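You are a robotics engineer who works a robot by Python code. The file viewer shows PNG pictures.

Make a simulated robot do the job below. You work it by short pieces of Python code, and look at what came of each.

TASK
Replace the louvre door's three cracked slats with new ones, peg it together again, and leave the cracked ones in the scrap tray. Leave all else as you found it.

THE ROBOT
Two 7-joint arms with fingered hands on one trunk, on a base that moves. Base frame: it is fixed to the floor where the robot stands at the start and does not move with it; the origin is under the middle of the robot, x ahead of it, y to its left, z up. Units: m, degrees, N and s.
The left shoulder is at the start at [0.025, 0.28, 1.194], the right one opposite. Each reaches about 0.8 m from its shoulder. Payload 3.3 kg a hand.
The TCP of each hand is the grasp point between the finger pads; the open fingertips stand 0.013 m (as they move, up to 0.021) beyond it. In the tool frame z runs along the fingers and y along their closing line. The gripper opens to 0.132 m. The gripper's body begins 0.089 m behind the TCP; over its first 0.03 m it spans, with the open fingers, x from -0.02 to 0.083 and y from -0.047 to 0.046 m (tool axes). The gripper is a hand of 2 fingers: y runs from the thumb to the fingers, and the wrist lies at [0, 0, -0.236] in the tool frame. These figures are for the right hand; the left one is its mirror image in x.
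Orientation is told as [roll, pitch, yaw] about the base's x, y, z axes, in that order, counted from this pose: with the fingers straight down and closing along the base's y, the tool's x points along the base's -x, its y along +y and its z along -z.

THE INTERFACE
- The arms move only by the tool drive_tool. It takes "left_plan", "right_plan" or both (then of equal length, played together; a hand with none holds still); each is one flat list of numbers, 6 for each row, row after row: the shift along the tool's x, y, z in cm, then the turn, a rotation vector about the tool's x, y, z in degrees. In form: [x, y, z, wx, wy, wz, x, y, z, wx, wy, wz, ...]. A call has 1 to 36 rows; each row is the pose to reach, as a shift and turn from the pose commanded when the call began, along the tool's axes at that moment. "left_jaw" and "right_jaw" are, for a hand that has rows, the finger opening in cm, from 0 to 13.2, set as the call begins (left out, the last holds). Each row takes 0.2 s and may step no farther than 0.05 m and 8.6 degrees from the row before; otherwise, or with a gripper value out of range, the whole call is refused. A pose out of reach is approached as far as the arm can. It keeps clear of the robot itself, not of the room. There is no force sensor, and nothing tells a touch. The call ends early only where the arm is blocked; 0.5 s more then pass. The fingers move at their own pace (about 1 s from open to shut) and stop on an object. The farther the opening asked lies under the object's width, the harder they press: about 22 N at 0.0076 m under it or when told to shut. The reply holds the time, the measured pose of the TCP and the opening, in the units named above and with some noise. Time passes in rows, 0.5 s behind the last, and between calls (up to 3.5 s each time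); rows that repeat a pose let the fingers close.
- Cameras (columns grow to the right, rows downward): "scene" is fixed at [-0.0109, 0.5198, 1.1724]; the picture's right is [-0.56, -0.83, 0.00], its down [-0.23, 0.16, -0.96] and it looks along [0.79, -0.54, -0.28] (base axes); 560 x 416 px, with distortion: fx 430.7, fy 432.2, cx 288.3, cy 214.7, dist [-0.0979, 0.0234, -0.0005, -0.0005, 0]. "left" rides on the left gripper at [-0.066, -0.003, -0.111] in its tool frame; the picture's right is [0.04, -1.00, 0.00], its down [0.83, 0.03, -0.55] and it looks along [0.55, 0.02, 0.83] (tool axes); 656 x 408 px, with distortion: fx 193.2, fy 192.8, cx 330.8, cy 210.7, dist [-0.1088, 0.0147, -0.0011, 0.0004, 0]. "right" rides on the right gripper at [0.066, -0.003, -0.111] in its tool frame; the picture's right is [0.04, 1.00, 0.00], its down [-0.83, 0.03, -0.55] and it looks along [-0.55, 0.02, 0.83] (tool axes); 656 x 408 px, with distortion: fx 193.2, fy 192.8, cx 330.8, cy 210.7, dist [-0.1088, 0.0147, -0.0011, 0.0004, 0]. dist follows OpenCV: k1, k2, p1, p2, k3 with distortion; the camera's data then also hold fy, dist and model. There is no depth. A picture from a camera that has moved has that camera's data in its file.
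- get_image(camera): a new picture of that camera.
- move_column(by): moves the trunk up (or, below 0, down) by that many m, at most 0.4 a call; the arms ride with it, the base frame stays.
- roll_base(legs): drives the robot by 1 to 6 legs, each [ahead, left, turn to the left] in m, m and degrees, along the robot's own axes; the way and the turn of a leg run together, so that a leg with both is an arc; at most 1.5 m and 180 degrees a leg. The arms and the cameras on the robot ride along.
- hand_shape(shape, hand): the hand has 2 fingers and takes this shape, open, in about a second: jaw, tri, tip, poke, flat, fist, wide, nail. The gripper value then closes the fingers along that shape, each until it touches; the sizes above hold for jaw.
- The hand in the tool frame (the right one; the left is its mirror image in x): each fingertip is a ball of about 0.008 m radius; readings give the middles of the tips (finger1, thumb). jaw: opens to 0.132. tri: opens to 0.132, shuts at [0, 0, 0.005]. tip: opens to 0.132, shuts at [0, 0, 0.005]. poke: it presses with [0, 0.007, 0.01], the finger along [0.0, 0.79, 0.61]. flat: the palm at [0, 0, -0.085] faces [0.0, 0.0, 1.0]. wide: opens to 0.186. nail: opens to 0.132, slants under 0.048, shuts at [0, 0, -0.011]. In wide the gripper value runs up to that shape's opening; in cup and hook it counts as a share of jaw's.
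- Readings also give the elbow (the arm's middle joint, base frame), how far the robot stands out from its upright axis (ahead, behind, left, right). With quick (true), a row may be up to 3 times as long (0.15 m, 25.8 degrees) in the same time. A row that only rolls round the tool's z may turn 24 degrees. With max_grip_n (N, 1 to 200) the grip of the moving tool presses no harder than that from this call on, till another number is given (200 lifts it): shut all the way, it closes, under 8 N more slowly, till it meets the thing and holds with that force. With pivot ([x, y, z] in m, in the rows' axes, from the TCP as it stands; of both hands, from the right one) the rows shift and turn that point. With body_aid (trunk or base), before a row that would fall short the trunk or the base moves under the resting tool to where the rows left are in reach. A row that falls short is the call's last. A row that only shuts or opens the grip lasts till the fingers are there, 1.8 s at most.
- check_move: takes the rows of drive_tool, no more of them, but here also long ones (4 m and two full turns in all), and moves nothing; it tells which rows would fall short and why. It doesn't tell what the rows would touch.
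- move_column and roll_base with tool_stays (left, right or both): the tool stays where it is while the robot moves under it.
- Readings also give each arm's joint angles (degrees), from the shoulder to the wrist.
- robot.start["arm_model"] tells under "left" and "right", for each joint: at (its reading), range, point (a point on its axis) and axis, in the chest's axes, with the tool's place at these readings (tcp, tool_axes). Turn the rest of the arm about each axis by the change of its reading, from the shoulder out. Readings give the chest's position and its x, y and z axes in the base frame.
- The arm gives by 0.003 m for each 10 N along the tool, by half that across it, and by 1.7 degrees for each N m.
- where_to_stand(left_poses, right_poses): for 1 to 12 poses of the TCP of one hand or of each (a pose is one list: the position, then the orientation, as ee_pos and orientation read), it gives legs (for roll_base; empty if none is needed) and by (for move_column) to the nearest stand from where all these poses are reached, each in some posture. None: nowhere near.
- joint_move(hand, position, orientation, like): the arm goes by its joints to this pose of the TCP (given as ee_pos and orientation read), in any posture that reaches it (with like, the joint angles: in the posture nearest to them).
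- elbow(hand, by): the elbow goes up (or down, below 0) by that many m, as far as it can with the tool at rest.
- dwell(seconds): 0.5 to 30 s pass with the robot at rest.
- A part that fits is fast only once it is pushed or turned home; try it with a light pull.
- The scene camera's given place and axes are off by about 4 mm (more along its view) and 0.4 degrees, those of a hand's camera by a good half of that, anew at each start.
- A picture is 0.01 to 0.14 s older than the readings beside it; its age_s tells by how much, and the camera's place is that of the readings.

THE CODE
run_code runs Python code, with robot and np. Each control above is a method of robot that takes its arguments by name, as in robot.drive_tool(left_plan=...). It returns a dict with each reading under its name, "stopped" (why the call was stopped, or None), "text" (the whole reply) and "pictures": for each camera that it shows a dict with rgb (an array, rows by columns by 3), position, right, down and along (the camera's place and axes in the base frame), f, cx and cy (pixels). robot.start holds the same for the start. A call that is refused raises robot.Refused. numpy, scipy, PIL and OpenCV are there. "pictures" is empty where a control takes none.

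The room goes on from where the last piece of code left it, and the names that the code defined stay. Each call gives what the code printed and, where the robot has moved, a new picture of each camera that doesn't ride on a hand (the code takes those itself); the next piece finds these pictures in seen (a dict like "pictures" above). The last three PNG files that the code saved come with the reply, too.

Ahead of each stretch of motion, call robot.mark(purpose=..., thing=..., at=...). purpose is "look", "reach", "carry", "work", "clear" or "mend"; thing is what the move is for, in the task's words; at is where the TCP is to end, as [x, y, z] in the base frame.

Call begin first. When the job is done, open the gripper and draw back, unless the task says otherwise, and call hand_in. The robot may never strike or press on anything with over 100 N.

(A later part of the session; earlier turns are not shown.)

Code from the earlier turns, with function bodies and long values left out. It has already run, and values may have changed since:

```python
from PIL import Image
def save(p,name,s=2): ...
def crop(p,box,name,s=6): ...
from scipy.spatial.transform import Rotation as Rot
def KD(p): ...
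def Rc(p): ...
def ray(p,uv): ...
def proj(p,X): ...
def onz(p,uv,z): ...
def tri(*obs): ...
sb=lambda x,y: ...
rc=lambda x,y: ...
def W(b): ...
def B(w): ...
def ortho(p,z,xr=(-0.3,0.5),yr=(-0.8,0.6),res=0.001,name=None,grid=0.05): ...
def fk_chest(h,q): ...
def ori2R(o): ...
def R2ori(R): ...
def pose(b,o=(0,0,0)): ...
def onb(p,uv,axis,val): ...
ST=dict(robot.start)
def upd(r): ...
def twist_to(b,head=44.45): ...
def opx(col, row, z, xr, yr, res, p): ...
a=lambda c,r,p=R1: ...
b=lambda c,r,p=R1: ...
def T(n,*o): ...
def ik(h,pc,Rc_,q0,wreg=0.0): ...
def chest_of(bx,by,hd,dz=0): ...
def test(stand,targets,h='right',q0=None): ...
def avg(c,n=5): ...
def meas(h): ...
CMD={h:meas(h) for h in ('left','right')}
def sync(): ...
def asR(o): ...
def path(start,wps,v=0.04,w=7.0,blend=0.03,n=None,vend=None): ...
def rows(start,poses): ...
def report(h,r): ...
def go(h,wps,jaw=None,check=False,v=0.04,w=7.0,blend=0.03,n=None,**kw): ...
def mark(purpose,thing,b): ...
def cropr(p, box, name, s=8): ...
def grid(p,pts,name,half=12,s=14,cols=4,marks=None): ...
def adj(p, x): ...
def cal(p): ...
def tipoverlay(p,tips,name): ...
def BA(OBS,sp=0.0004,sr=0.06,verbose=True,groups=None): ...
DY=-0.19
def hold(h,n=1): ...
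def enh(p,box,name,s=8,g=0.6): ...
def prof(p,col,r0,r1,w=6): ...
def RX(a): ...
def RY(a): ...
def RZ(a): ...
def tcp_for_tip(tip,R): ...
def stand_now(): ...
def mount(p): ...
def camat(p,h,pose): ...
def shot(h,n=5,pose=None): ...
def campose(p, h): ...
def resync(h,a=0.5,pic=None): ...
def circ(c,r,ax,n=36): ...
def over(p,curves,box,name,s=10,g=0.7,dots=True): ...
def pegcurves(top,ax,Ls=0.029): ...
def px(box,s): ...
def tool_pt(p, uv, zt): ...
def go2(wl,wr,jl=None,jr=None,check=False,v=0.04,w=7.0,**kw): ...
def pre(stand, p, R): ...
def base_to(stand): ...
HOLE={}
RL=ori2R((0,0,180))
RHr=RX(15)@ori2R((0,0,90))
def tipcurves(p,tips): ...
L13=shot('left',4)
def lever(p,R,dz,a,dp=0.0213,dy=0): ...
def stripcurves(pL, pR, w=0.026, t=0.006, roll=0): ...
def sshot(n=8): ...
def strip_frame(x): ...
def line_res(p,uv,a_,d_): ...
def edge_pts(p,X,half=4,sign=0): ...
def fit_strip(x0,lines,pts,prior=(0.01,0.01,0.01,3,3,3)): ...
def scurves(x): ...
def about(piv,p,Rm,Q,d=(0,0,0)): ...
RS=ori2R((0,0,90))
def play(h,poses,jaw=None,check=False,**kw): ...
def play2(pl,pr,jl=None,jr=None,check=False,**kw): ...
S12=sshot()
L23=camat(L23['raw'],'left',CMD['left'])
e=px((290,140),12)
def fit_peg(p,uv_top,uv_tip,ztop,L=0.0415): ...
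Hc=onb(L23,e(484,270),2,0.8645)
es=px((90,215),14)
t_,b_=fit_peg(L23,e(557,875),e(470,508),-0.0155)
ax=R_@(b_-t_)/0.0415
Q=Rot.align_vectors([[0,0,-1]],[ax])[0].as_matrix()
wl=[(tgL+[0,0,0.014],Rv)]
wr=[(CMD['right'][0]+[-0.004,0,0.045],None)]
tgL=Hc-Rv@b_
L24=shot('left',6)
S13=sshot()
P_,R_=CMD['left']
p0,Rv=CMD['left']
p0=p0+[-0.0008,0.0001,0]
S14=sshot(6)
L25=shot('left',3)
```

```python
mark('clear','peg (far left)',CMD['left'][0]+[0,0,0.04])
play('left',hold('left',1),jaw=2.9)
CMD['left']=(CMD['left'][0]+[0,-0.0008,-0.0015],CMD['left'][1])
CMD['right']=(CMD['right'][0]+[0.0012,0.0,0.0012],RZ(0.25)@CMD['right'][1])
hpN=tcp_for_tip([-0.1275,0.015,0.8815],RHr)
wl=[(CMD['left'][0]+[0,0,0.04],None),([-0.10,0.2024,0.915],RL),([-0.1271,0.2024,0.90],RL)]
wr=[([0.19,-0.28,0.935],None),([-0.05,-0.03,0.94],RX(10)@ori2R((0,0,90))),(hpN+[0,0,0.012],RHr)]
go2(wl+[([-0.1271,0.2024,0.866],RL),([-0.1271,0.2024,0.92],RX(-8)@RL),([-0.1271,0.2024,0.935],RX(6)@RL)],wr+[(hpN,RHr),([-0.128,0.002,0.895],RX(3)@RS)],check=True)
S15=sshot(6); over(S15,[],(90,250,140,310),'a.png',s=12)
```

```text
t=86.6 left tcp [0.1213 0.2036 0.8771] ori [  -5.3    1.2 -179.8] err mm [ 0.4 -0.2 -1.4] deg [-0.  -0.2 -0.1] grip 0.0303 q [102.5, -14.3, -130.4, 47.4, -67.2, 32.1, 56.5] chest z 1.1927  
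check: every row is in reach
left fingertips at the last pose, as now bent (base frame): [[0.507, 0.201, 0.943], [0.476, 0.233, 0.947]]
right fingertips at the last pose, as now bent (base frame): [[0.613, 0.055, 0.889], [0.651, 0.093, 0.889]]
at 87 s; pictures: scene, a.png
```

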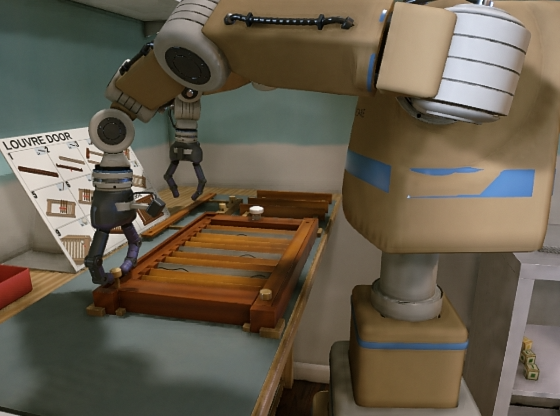

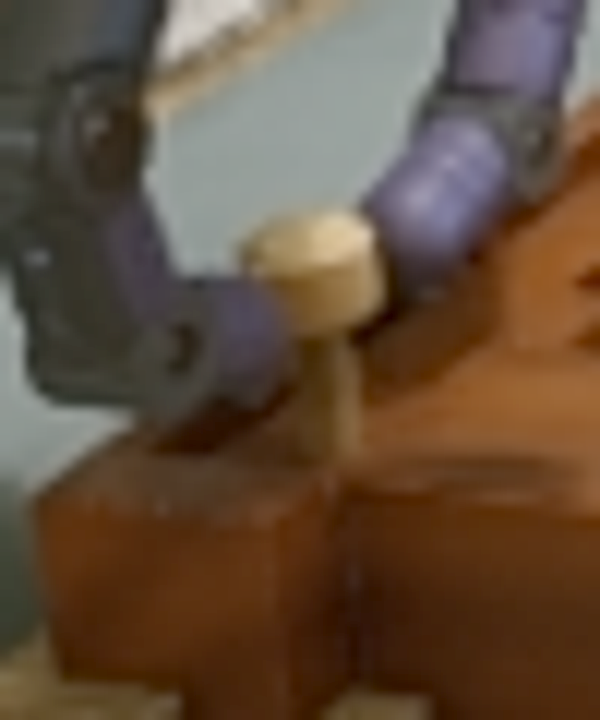

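```python
mark('reach','peg (near left)',[-0.1271,0.2024,0.866])
go2(wl,wr,jr=0)
L26=shot('left',6); R33=shot('right',4); print(ST['left_fingertips'],campose(L26['raw'],'left')[0]-CMD['left'][0],campose(R33['raw'],'right')[0]-CMD['right'][0])
over(L26,tipcurves(L26,ST['left_fingertips'])+pegcurves(np.array([-0.1271,0.2024,0.8823]),[0,0,-1])[:2],(270,140,400,240),'a.png',s=10)
xN=np.array([-0.1275,0.002,0.8705,DY,0,0]); over(R33,scurves(xN),(0,0,656,408),'b.png',s=2)
```

```text
t=90.8 left tcp [-0.1291  0.203   0.899 ] ori [  -0.1    0.  -180. ] err mm [-2.   0.6 -1. ] deg [0.1 0.  0. ] grip 0.0302 q [111.3, 10.2, -107.6, 134.7, -66.8, 4.3, 114.3] chest z 1.1926  
t=90.8 right tcp [-0.1278  0.0146  0.898 ] ori [ -0.1 -14.9  90.1] err mm [-0.3  0.9 -0.3] deg [-0.1 -0.1  0. ] grip 0.0 q [105.4, 7.3, -103.1, 138.9, -62.4, -10.5, 47.3] chest z 1.1926  
[[0.0, 0.0219, -0.0108], [0.0003, -0.0222, -0.0106]] [-0.0022  0.0011 -0.0026] [-0.0007 -0.0004 -0.0005]
at 91 s; pictures: scene, a.png, b.png
```

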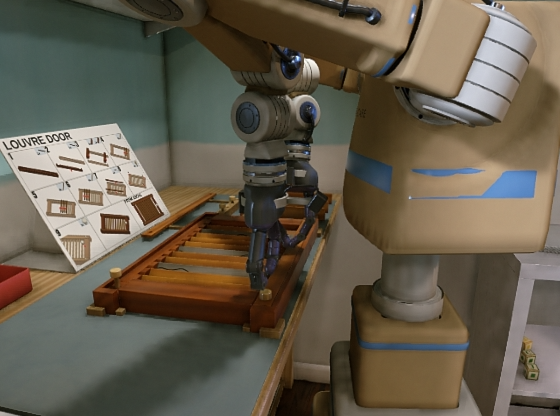

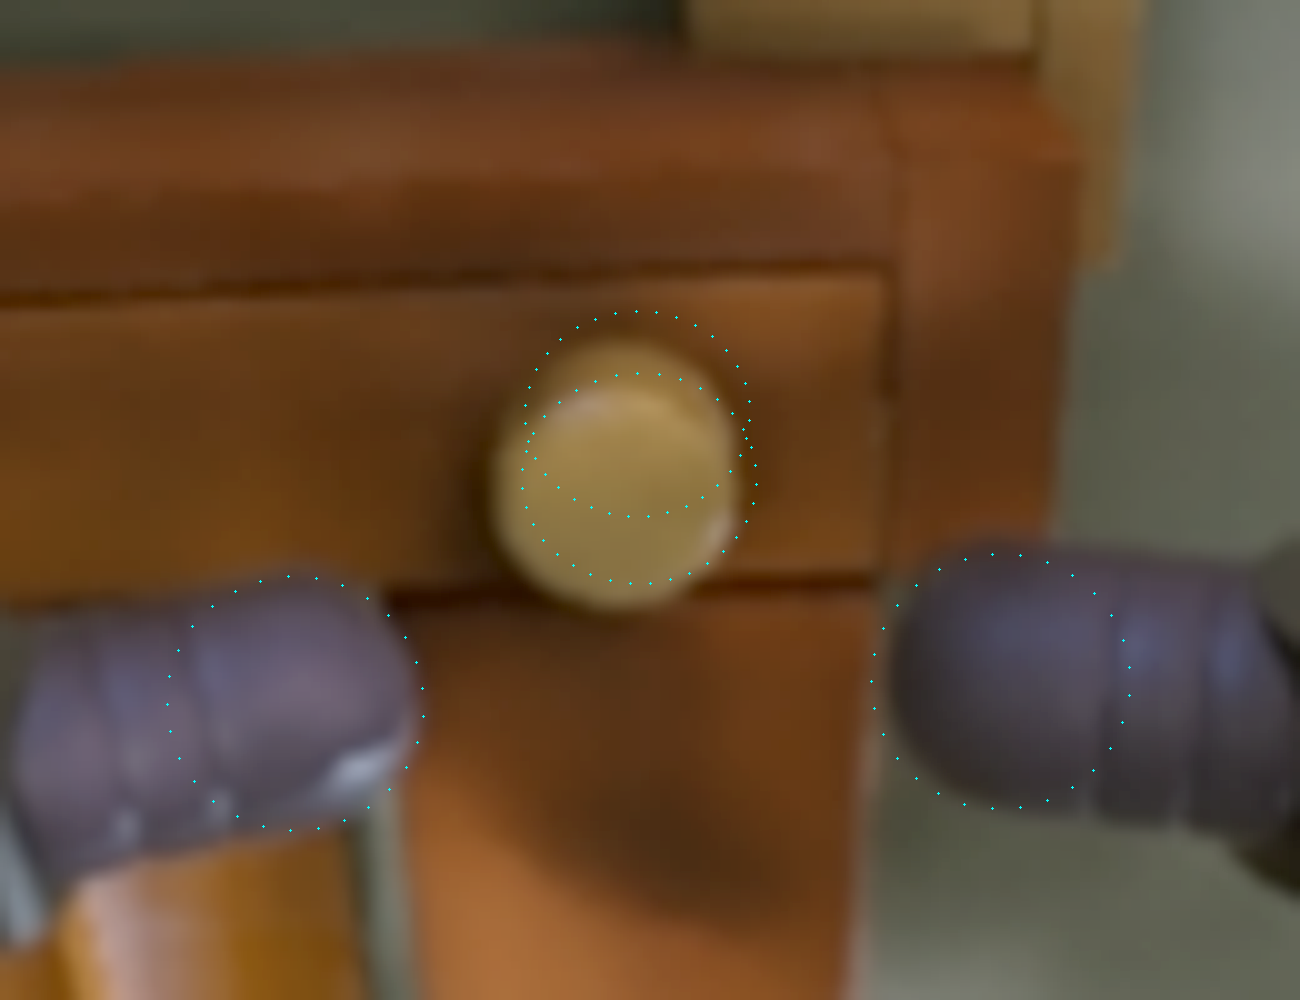

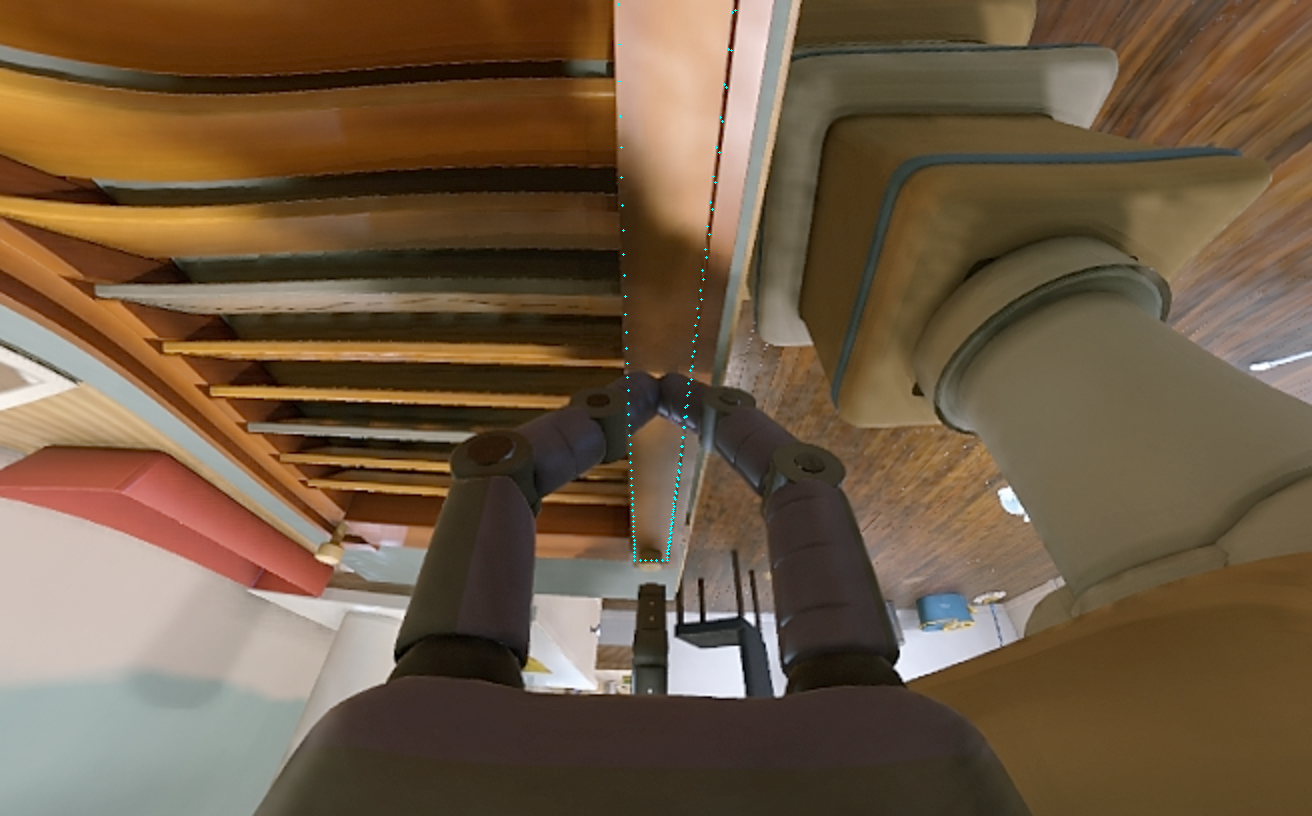

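```python
CMD['left']=(CMD['left'][0]+[-0.0012,0.0008,-0.0017],CMD['left'][1]); L26=camat(L26['raw'],'left',CMD['left'])
e=px((270,140),10); pg=onb(L26,e(615,499),2,0.8823); print(pg); HOLE['NL']=pg
g=np.array([pg[0]+0.0002,pg[1]+0.0002,0.8660])
pl_=path(CMD['left'],[(g+[0,0,0.012],RL),(g,RL)],v=0.012,n=6)
pr_=[(hpN+[0,0,dz],RHr) for dz in (0.007,0.003,0,-0.003,-0.005,-0.007)]
play2(pl_,pr_)
L27=shot('left',3)
mark('work','peg (near left)',g+[0,0,0.02])
play('left',hold('left',1),jaw=0); print(ST['left_fingertips'])
L28=shot('left',3)
Image.fromarray(np.hstack([over(p,[],(290,165,380,245),None,s=8) for p in (L27,L28)])).save('a.png')
```

```text
[-0.128   0.2014  0.8823]
t=92.1 left tcp [-0.1278  0.2019  0.8671] ori [  -0.1    0.  -180. ] err mm [0.  0.3 1.1] deg [0.1 0.  0. ] grip 0.0305 q [105.8, 8.4, -111.3, 131.6, -66.6, -1.7, 112.2] chest z 1.1929  
t=92.1 right tcp [-0.1269  0.0143  0.8842] ori [ -0.3 -15.2  90.1] err mm [0.6 0.6 4.9] deg [ 0.2 -0.3  0.1] grip 0.0 q [102.8, 7.0, -105.0, 137.7, -62.3, -13.4, 45.5] chest z 1.1929  
t=92.8 left tcp [-0.1275  0.2019  0.8668] ori [  -0.1    0.  -180. ] err mm [0.3 0.3 0.8] deg [0.1 0.  0. ] grip 0.0197 q [105.8, 8.5, -111.3, 131.6, -66.6, -1.7, 112.1] chest z 1.1927  
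[[-0.0006, 0.016, -0.0108], [0.0002, -0.0176, -0.0124]]
at 93 s; pictures: scene, a.png
```

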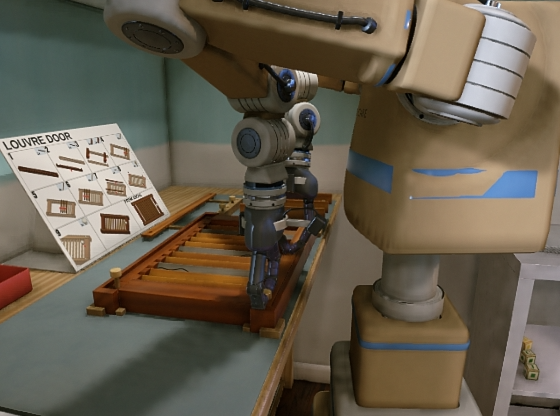

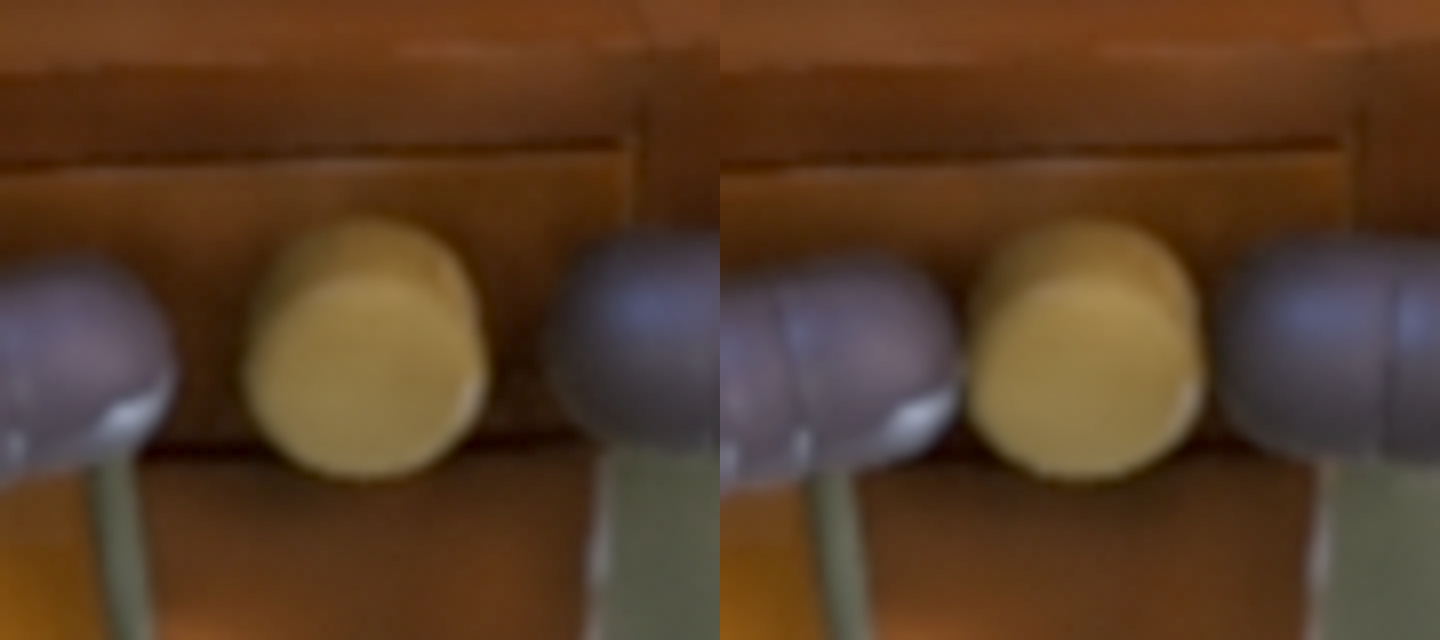

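```python
L29=shot('left',4)
Image.fromarray(np.hstack([over(p,[],(290,165,380,245),None,s=8) for p in (L28,L29,L13)])).save('a.png'); print(ST['text'])
```

```text
clock: 92.8
left_ee_pos: [0.4923, 0.2164, 0.8668]
left_orientation: [-0.1, 0.0, -135.5]
left_grip_width: 0.0197
left_shape: nail
left_fingertips: [[-0.0006, 0.016, -0.0108], [0.0002, -0.0176, -0.0124]]
left_joint angles: [105.8, 8.5, -111.3, 131.6, -66.6, -1.7, 112.1]
left_elbow: [0.3995, 0.3713, 1.2535]
right_ee_pos: [0.6241, 0.0829, 0.8841]
right_orientation: [-0.3, -15.1, 134.6]
right_grip_width: 0.0
right_shape: jaw
right_fingertips: [[0.0002, 0.004, 0.0055], [0.0001, -0.0057, 0.0032]]
right_joint angles: [102.9, 7.0, -104.9, 137.7, -62.3, -13.3, 45.4]
right_elbow: [0.8668, 0.0158, 1.2409]
left joints allow a turn about the tool's z of: [280.0, -60.0]
trunk travel left (down, up): [-0.475, 0.286]
robot x, y, heading: [0.4438, -0.0538, 52.6]
stands out: [0.386, 0.298, 0.371, 0.361]
chest position: [0.4519, -0.0484, 1.1927]
chest axes: [[0.6074, 0.7939, -0.0285], [-0.7942, 0.6077, 0.0], [0.0173, 0.0226, 0.9996]]
at 93 s; pictures: none, as the robot has not moved
```

View /workdir/runs/start0/a.png

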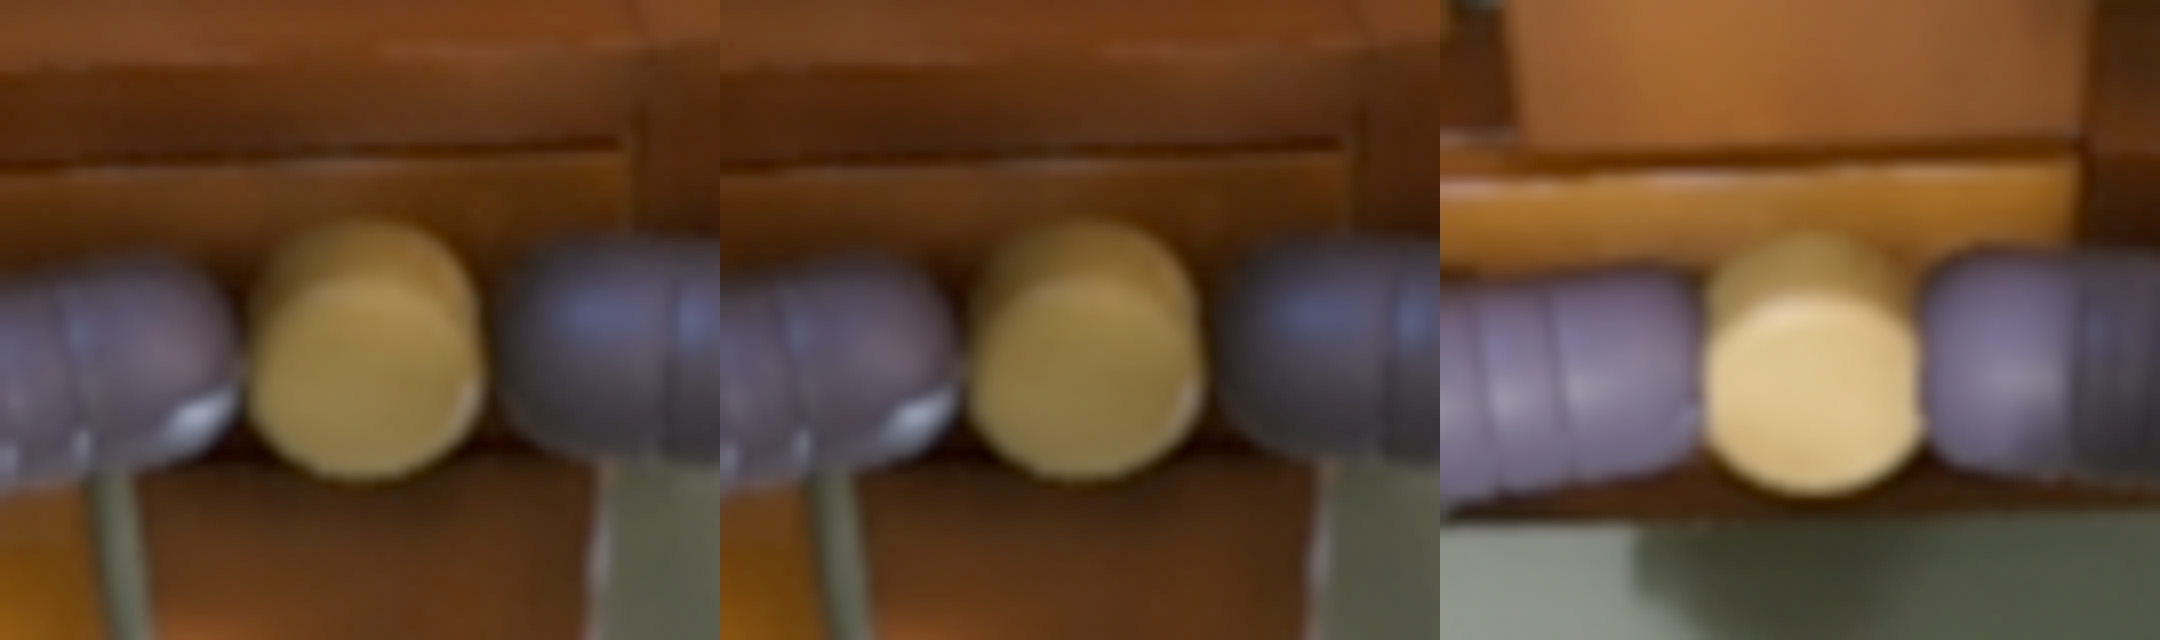

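```python
p0=CMD['left'][0]+[0.0002,0,-0.0006]
play('left',[(p0,RL)]*3,jaw=0,max_grip_n=200); print(ST['left_fingertips'])
if ST['left_grip_width']<0.0165:
    play('left',[(p0+[0,0,dz],RL) for dz in (0.002,0.005,0.008,0.011,0.014,0.017,0.0195,0.0205)]); print(ST['left_fingertips'])
L30=shot('left',5); S16=sshot(8); R34=shot('right',4); print(campose(L30['raw'],'left')[0]-CMD['left'][0])
over(L30,[],(290,155,380,245),'a.png',s=8); over(S16,[],(240,250,300,320),'b.png',s=12); over(R34,[],(290,250,370,330),'c.png',s=10)
```

```text
t=93.8 left tcp [-0.1277  0.2012  0.8664] ori [   0.    0. -180.] err mm [-0.1 -0.4  1. ] deg [0.  0.  0.1] grip 0.0133 q [105.7, 8.7, -111.4, 131.5, -66.5, -1.9, 111.7] chest z 1.1927  
[[0.0006, 0.0136, -0.0121], [0.0003, -0.0143, -0.0114]]
t=95.9 left tcp [-0.1268  0.2014  0.8899] ori [   0.     0.  -179.8] err mm [ 0.8 -0.2  4. ] deg [0.  0.  0.2] grip 0.0114 q [109.3, 9.7, -108.2, 133.4, -67.3, 2.7, 113.4] chest z 1.1927  
[[-0.0002, 0.0136, -0.0108], [0.0003, -0.0143, -0.0114]]
[-0.0008 -0.0006  0.0037]
at 96 s; pictures: scene, a.png, b.png, c.png
```

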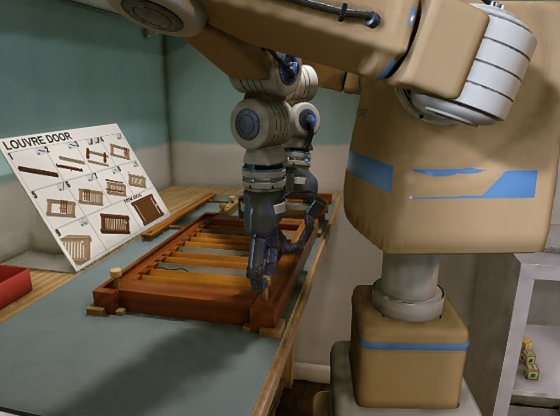

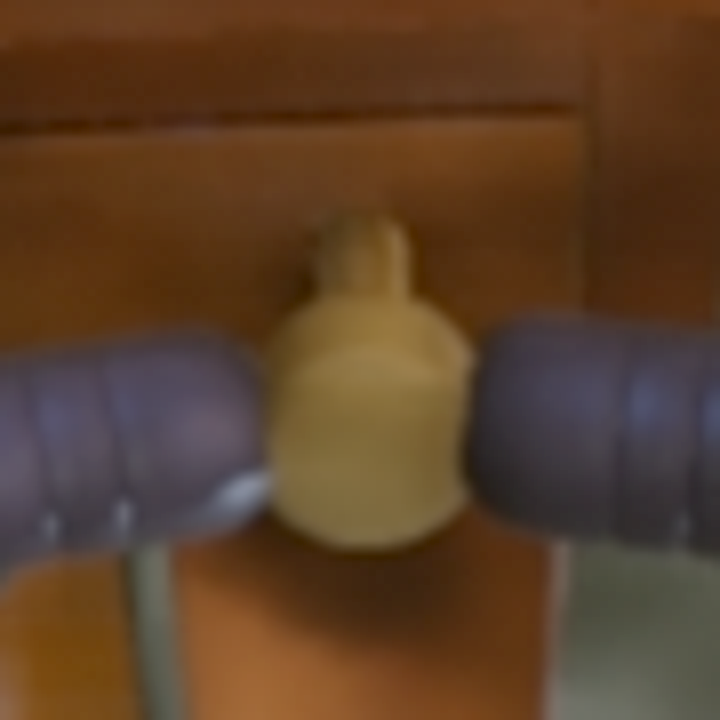

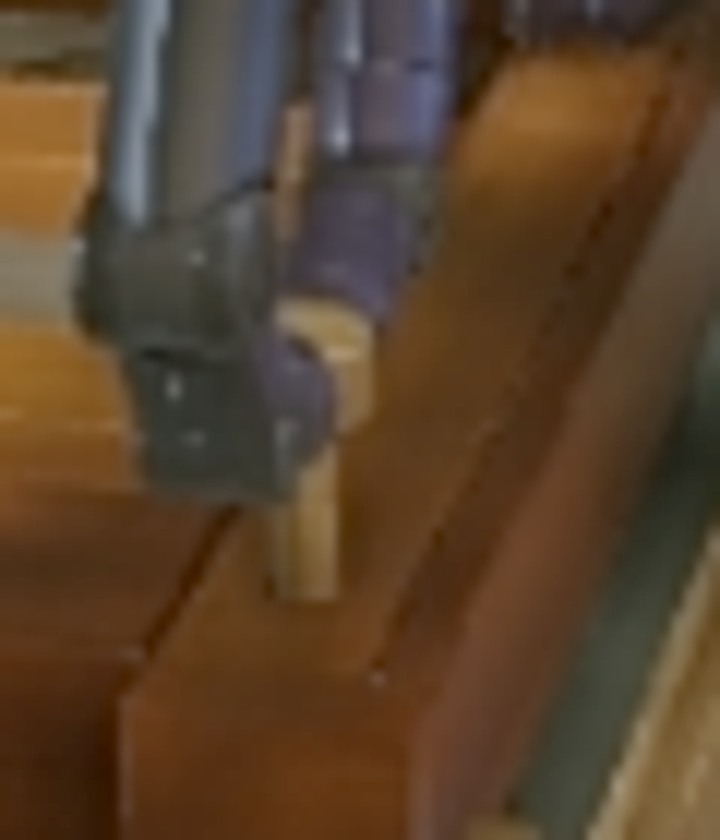

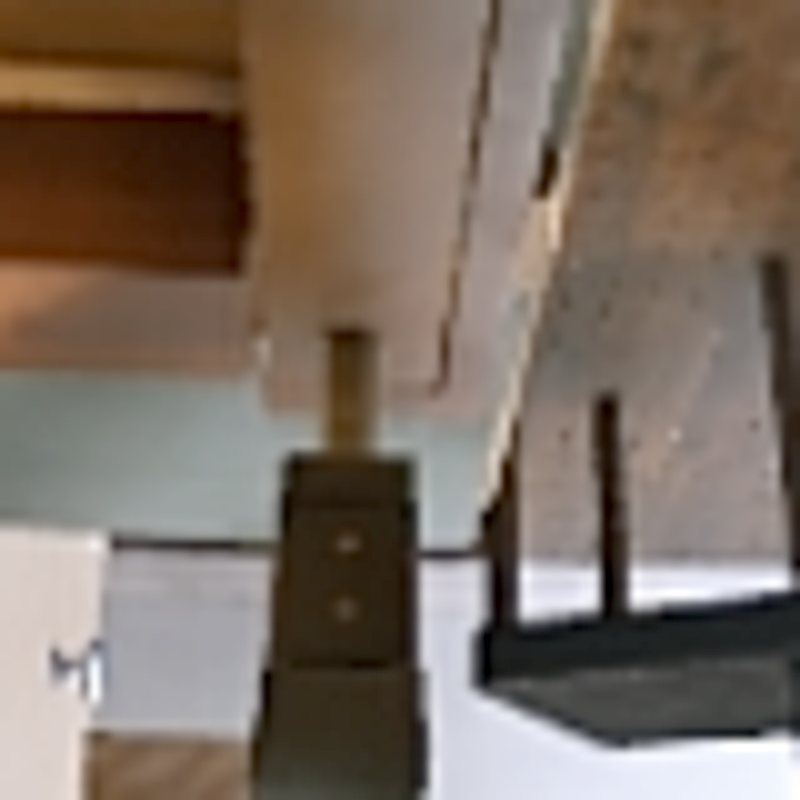

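```python
top=onb(S16,px((240,250),12)(322,332),1,0.2014); print('top',top,'out',top[2]-0.8823)
CMD['left']=(CMD['left'][0]+[0,-0.0002,0.0038],CMD['left'][1])
p0=CMD['left'][0].copy(); out0=top[2]-0.8823
dp=p0[2]-(out0-0.0205)-0.8675; print(p0,dp); d0=-(out0-0.0205)
q0=CMD['right'][0].copy()
pl_=[lever(p0,RL,dz,a,dp) for dz,a in ((d0*0.5,0),(d0,-1.5),(d0,-4))]
pr_=[(q0+[0,0,dz],RHr) for dz in (0.005,0.014,0.022)]
pl2=[lever(p0,RL,d0+dz,a,dp) for dz,a in ((0.0005,-7),(0.001,-10),(0.002,-12.5),(0.004,-14),(0.007,-14),(0.011,-13.7))]
print(robot.check_move(left_plan=rows(CMD['left'],pl_+pl2+[lever(p0,RL,d0+0.034,-11,dp)]))['text'][:200])
mark('work','near strip (lift its end by the peg)',p0+[0,0.005,0.03])
play2(pl_,pr_)
RS=ori2R((0,0,90+DY))
play2(pl2,path(CMD['right'],[([-0.1275,0.002,0.899],RS)],n=6),jr=5.0)
L31=shot('left',4); S17=sshot(6); R35=shot('right',4); print(campose(L31['raw'],'left')[0]-CMD['left'][0])
over(L31,[],(270,135,410,245),'a.png',s=7); over(S17,[],(230,240,320,330),'b.png',s=10); save(R35,'c.png',2)
```

```text
top [-0.1294  0.2014  0.9049] out 0.022623704956353574
[-0.1276  0.2014  0.8897] 0.020076295043646275
every row is in reach
left fingertips at the last pose, as now bent (base frame): [[0.498, 0.211, 0.931], [0.478, 0.232, 0.927]]
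t=96.9 left tcp [-0.1266  0.2034  0.8886] ori [   4.     0.1 -179.8] err mm [1.1 0.6 1.1] deg [ 0.  -0.1  0.2] grip 0.0118 q [107.8, 14.6, -108.7, 135.4, -65.1, -0.6, 110.4] chest z 1.1957  
t=96.9 right tcp [-0.1277  0.0129  0.9003] ori [ -0.1 -14.9  90.1] err mm [-0.2 -0.8 -1. ] deg [-0.1 -0.1  0. ] grip 0.0 q [105.1, 7.5, -102.9, 139.0, -62.7, -10.6, 47.2] chest z 1.1957  
t=99.3 left tcp [-0.1268  0.2084  0.8988] ori [  13.9    0.  -180. ] err mm [0.8 2.3 0.8] deg [-0.2 -0.   0. ] grip 0.0118 q [106.9, 28.2, -109.1, 139.1, -58.6, -2.4, 100.3] chest z 1.1953  
t=99.3 right tcp [-0.1275  0.0028  0.8988] ori [-0.1 -0.1 89.9] err mm [-0.   0.8 -0.2] deg [ 0.1 -0.1  0. ] grip 0.0504 q [108.9, -3.7, -102.8, 128.9, -68.5, 4.9, 49.9] chest z 1.1953  
[-0.0004  0.0013 -0.0001]
at 99 s; pictures: scene, a.png, b.png, c.png
```

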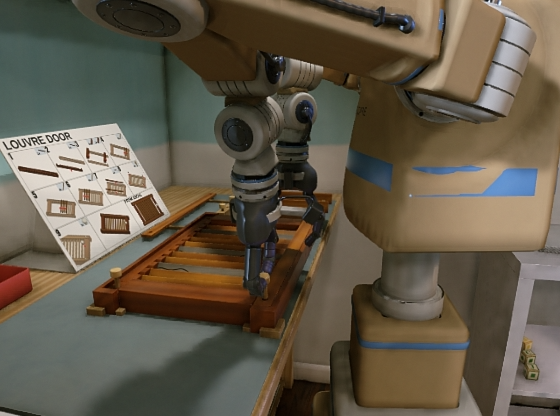

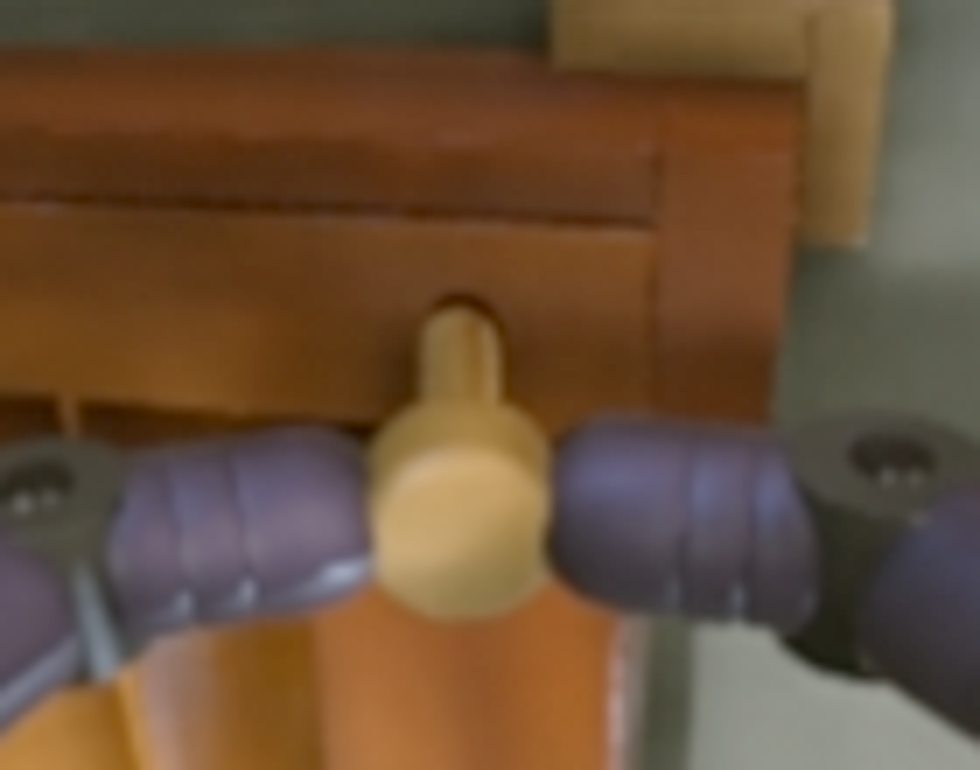

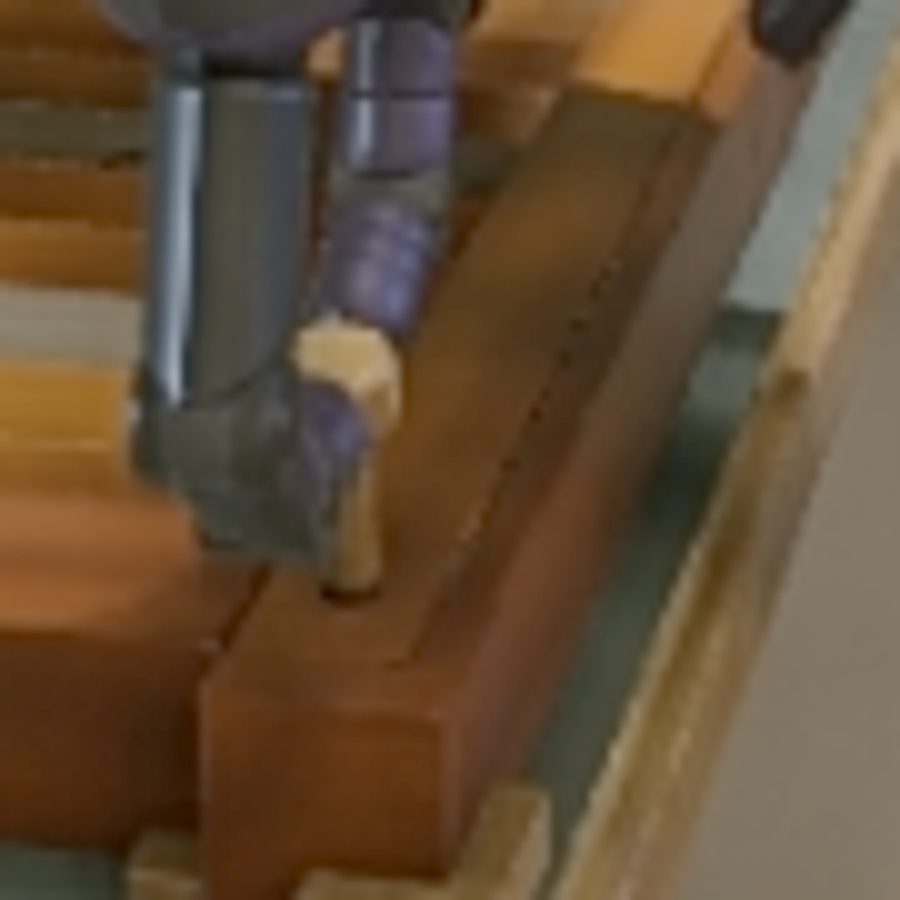

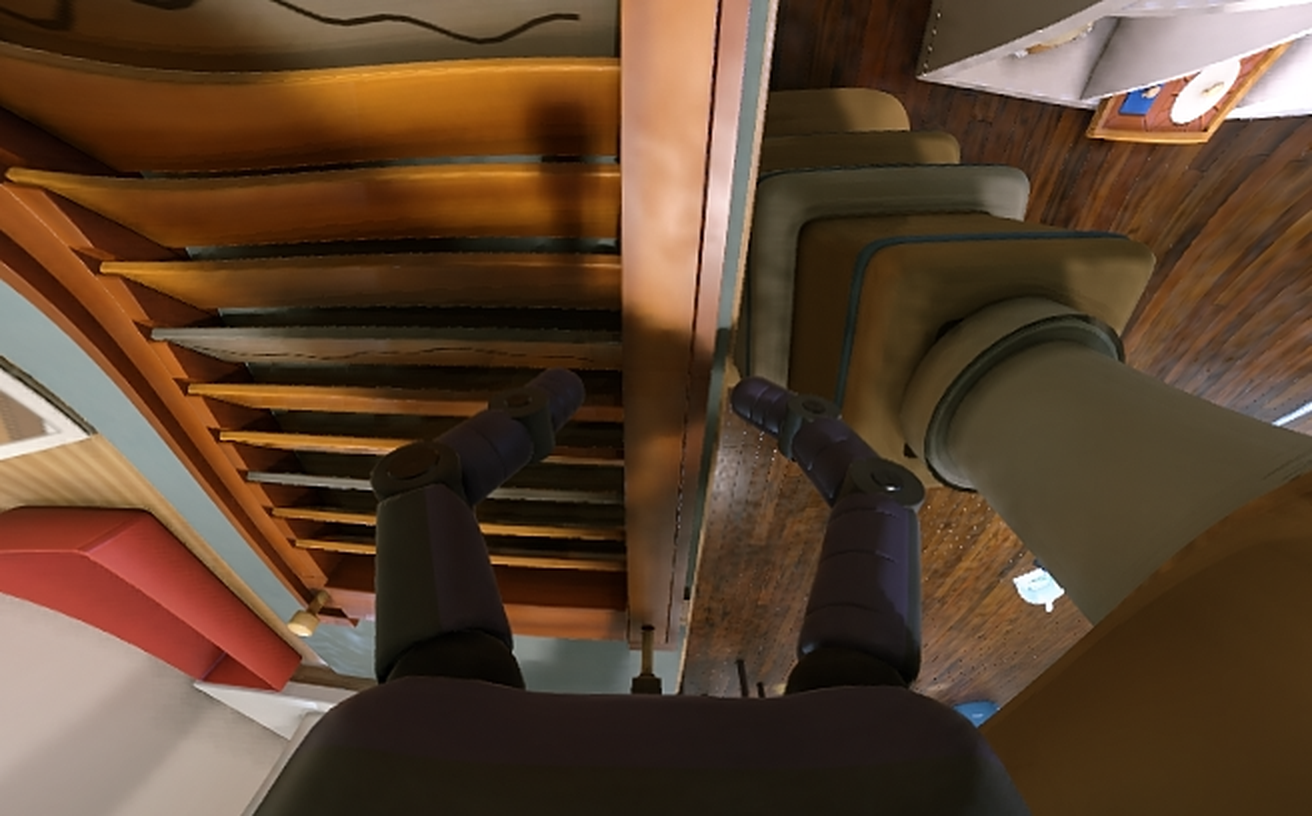

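```python
CMD['left']=(CMD['left'][0]+[0.0002,0.0016,0.0004],CMD['left'][1])
L32=shot('left',8); S18=sshot(10); R36=shot('right',8); P_,R_=CMD['left']
t_=np.array([0,-0.0003,-0.0150]); b_=np.array([0,0,0.0267])
pc=pegcurves(P_+R_@t_,R_@(b_-t_),0.0297)+[circ([-0.128,0.2022,0.8705],0.0045,[0,0,1],20)]
over(L32,pc,(305,165,365,230),'a.png',s=14); over(S18,pc,(245,262,285,312),'b.png',s=18); over(R36,pc,(308,305,340,350),'c.png',s=20)
print(P_+R_@b_)
```

```text
[-0.1274  0.2014  0.8725]
at 99 s; pictures: a.png, b.png, c.png
```

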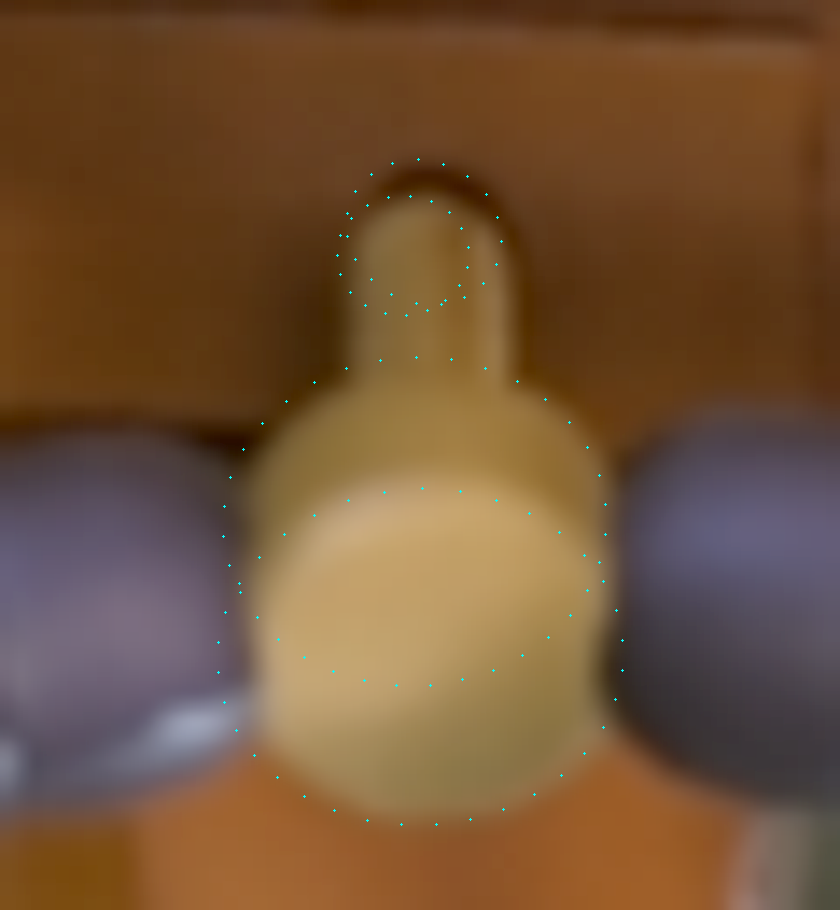

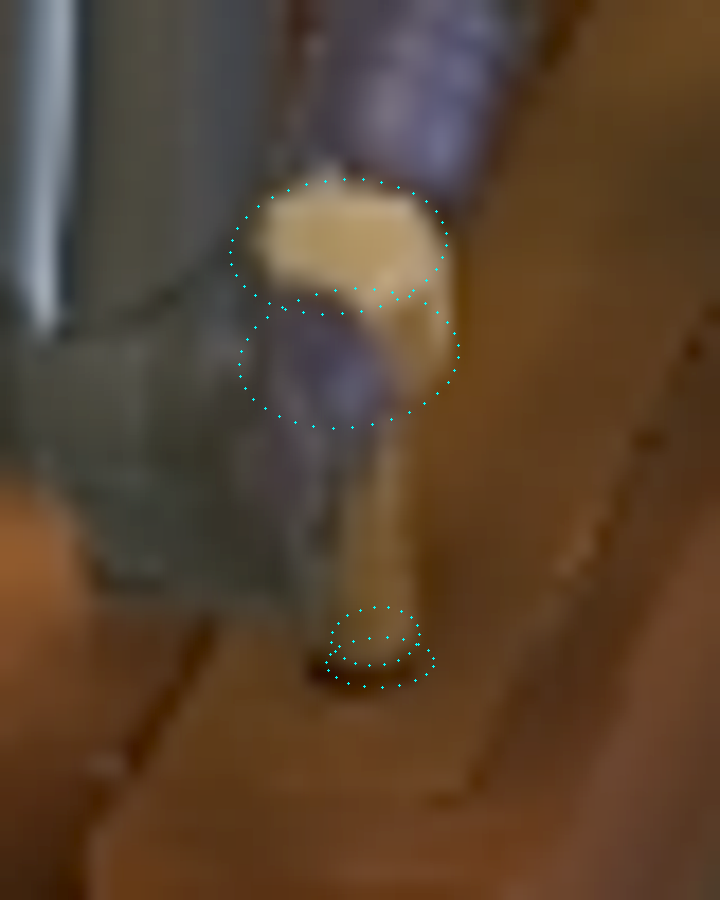

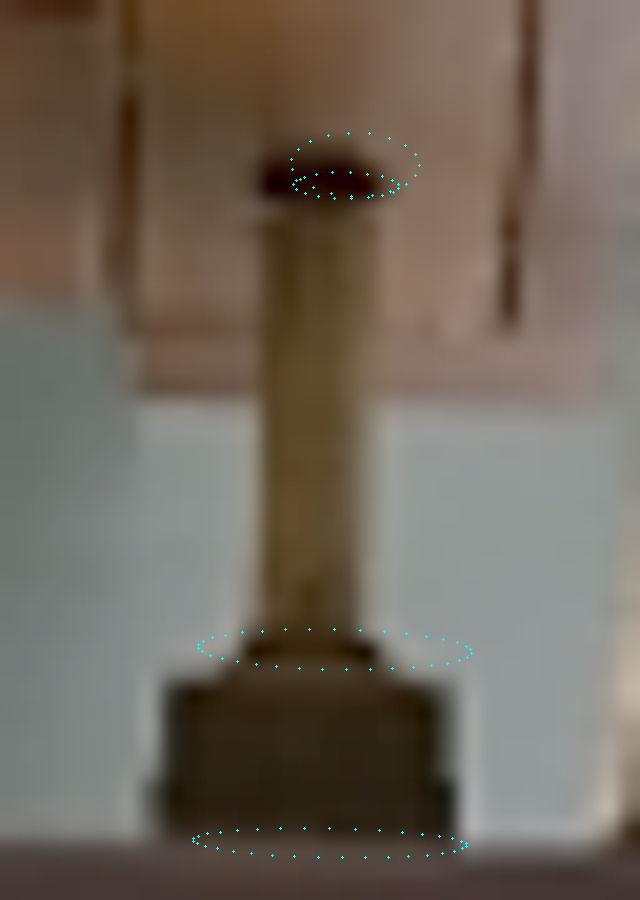

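```python
P_,R_=CMD['left']; tip=np.array([-0.1274,0.2027,0.8725]); piv=np.array([-0.1274,0.2027,0.8675])
ps=[(P_+np.array([0,y,z])-[0,tip[1],tip[2]],R_) for y,z in ((0.2030,0.8700),(0.2024,0.8665),(0.2017,0.8632))]
Pb=ps[-1][0]
ps+=[about(piv,Pb,R_,RX(a),(0,0,dz)) for a,dz in ((-3,0.0002),(-5.5,0.001),(-6,0.003),(-6,0.006),(-6,0.009))]
print(robot.check_move(left_plan=rows(CMD['left'],ps+[about(piv,Pb,R_,RX(-3),(0,0,0.033))]))['text'][:200])
mark('mend','near strip (lift its end by the peg)',ps[-1][0])
play('left',ps)
L33=shot('left',4); S19=sshot(6); print(campose(L33['raw'],'left')[0]-CMD['left'][0])
over(L33,[],(270,135,410,245),'a.png',s=7); over(S19,[],(230,240,320,330),'b.png',s=10)
```

```text
every row is in reach
left fingertips at the last pose, as now bent (base frame): [[0.496, 0.214, 0.932], [0.477, 0.233, 0.925]]
t=101.4 left tcp [-0.1265  0.2092  0.8959] ori [ 19.8   0.  180. ] err mm [ 1.   0.2 -1.7] deg [-0.1  0.  -0. ] grip 0.0118 q [103.7, 36.2, -109.2, 139.7, -55.1, -3.7, 92.3] chest z 1.1953  
[-0.0009 -0.0011 -0.0012]
at 101 s; pictures: scene, a.png, b.png
```

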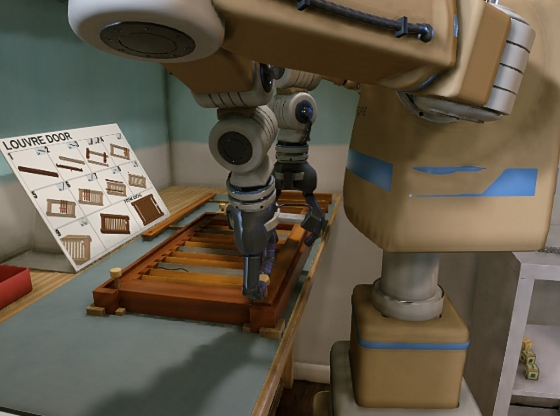

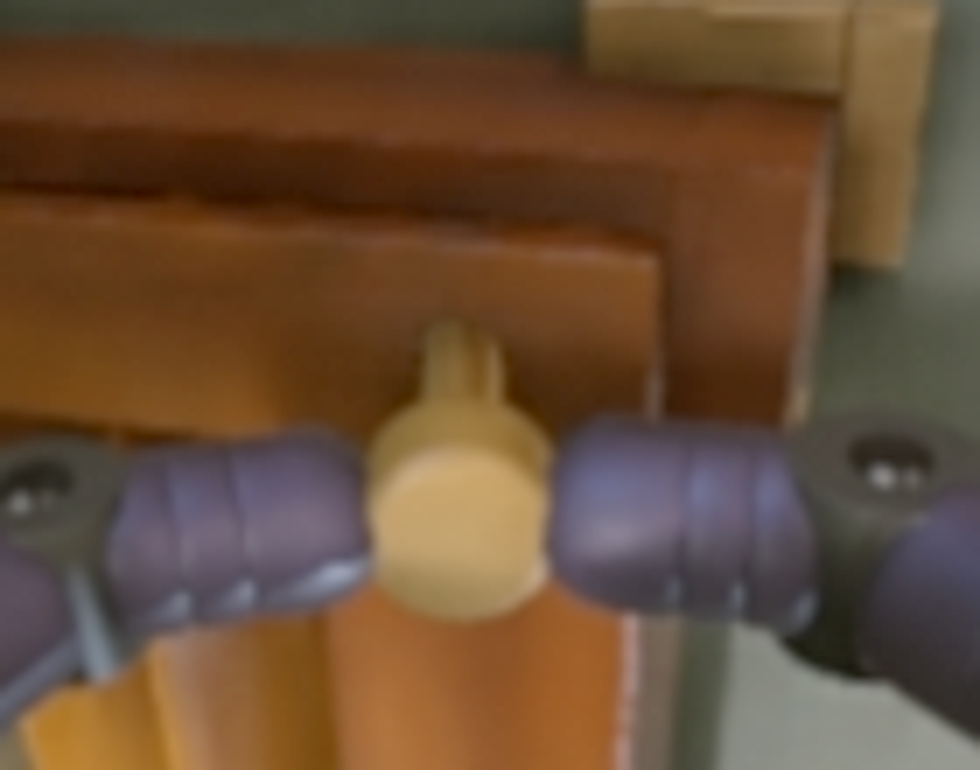

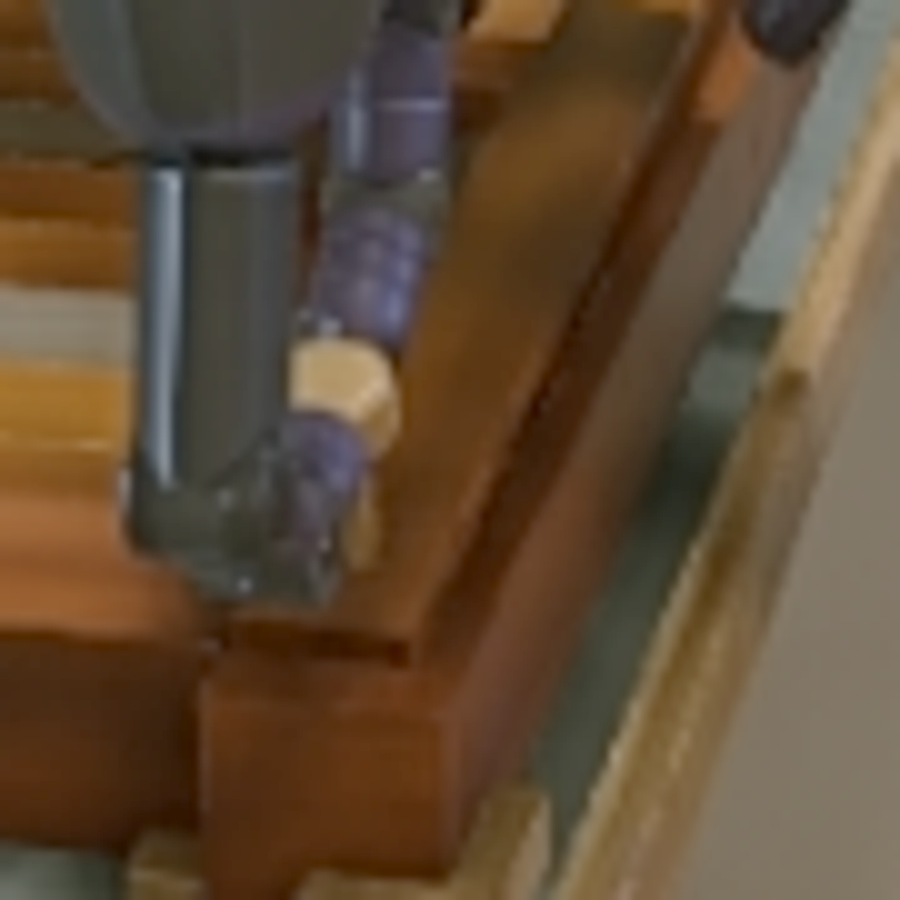

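```python
R37=shot('right',6); S19=sshot(10)
xN=np.array([-0.1275,0.002,0.8705,DY,0,0])
a1=over(R36,scurves(xN),(290,0,400,345),None,s=4); a2=over(R37,scurves(xN),(290,0,400,345),None,s=4); Image.fromarray(np.hstack([a1,a2])).save('a.png')
Image.fromarray(np.hstack([over(p,[],(245,205,335,320),None,s=9) for p in (S18,S19)])).save('b.png')
over(L33,scurves(xN),(0,100,400,240),'c.png',s=4)
```

```text
at 101 s; pictures: a.png, b.png, c.png
```

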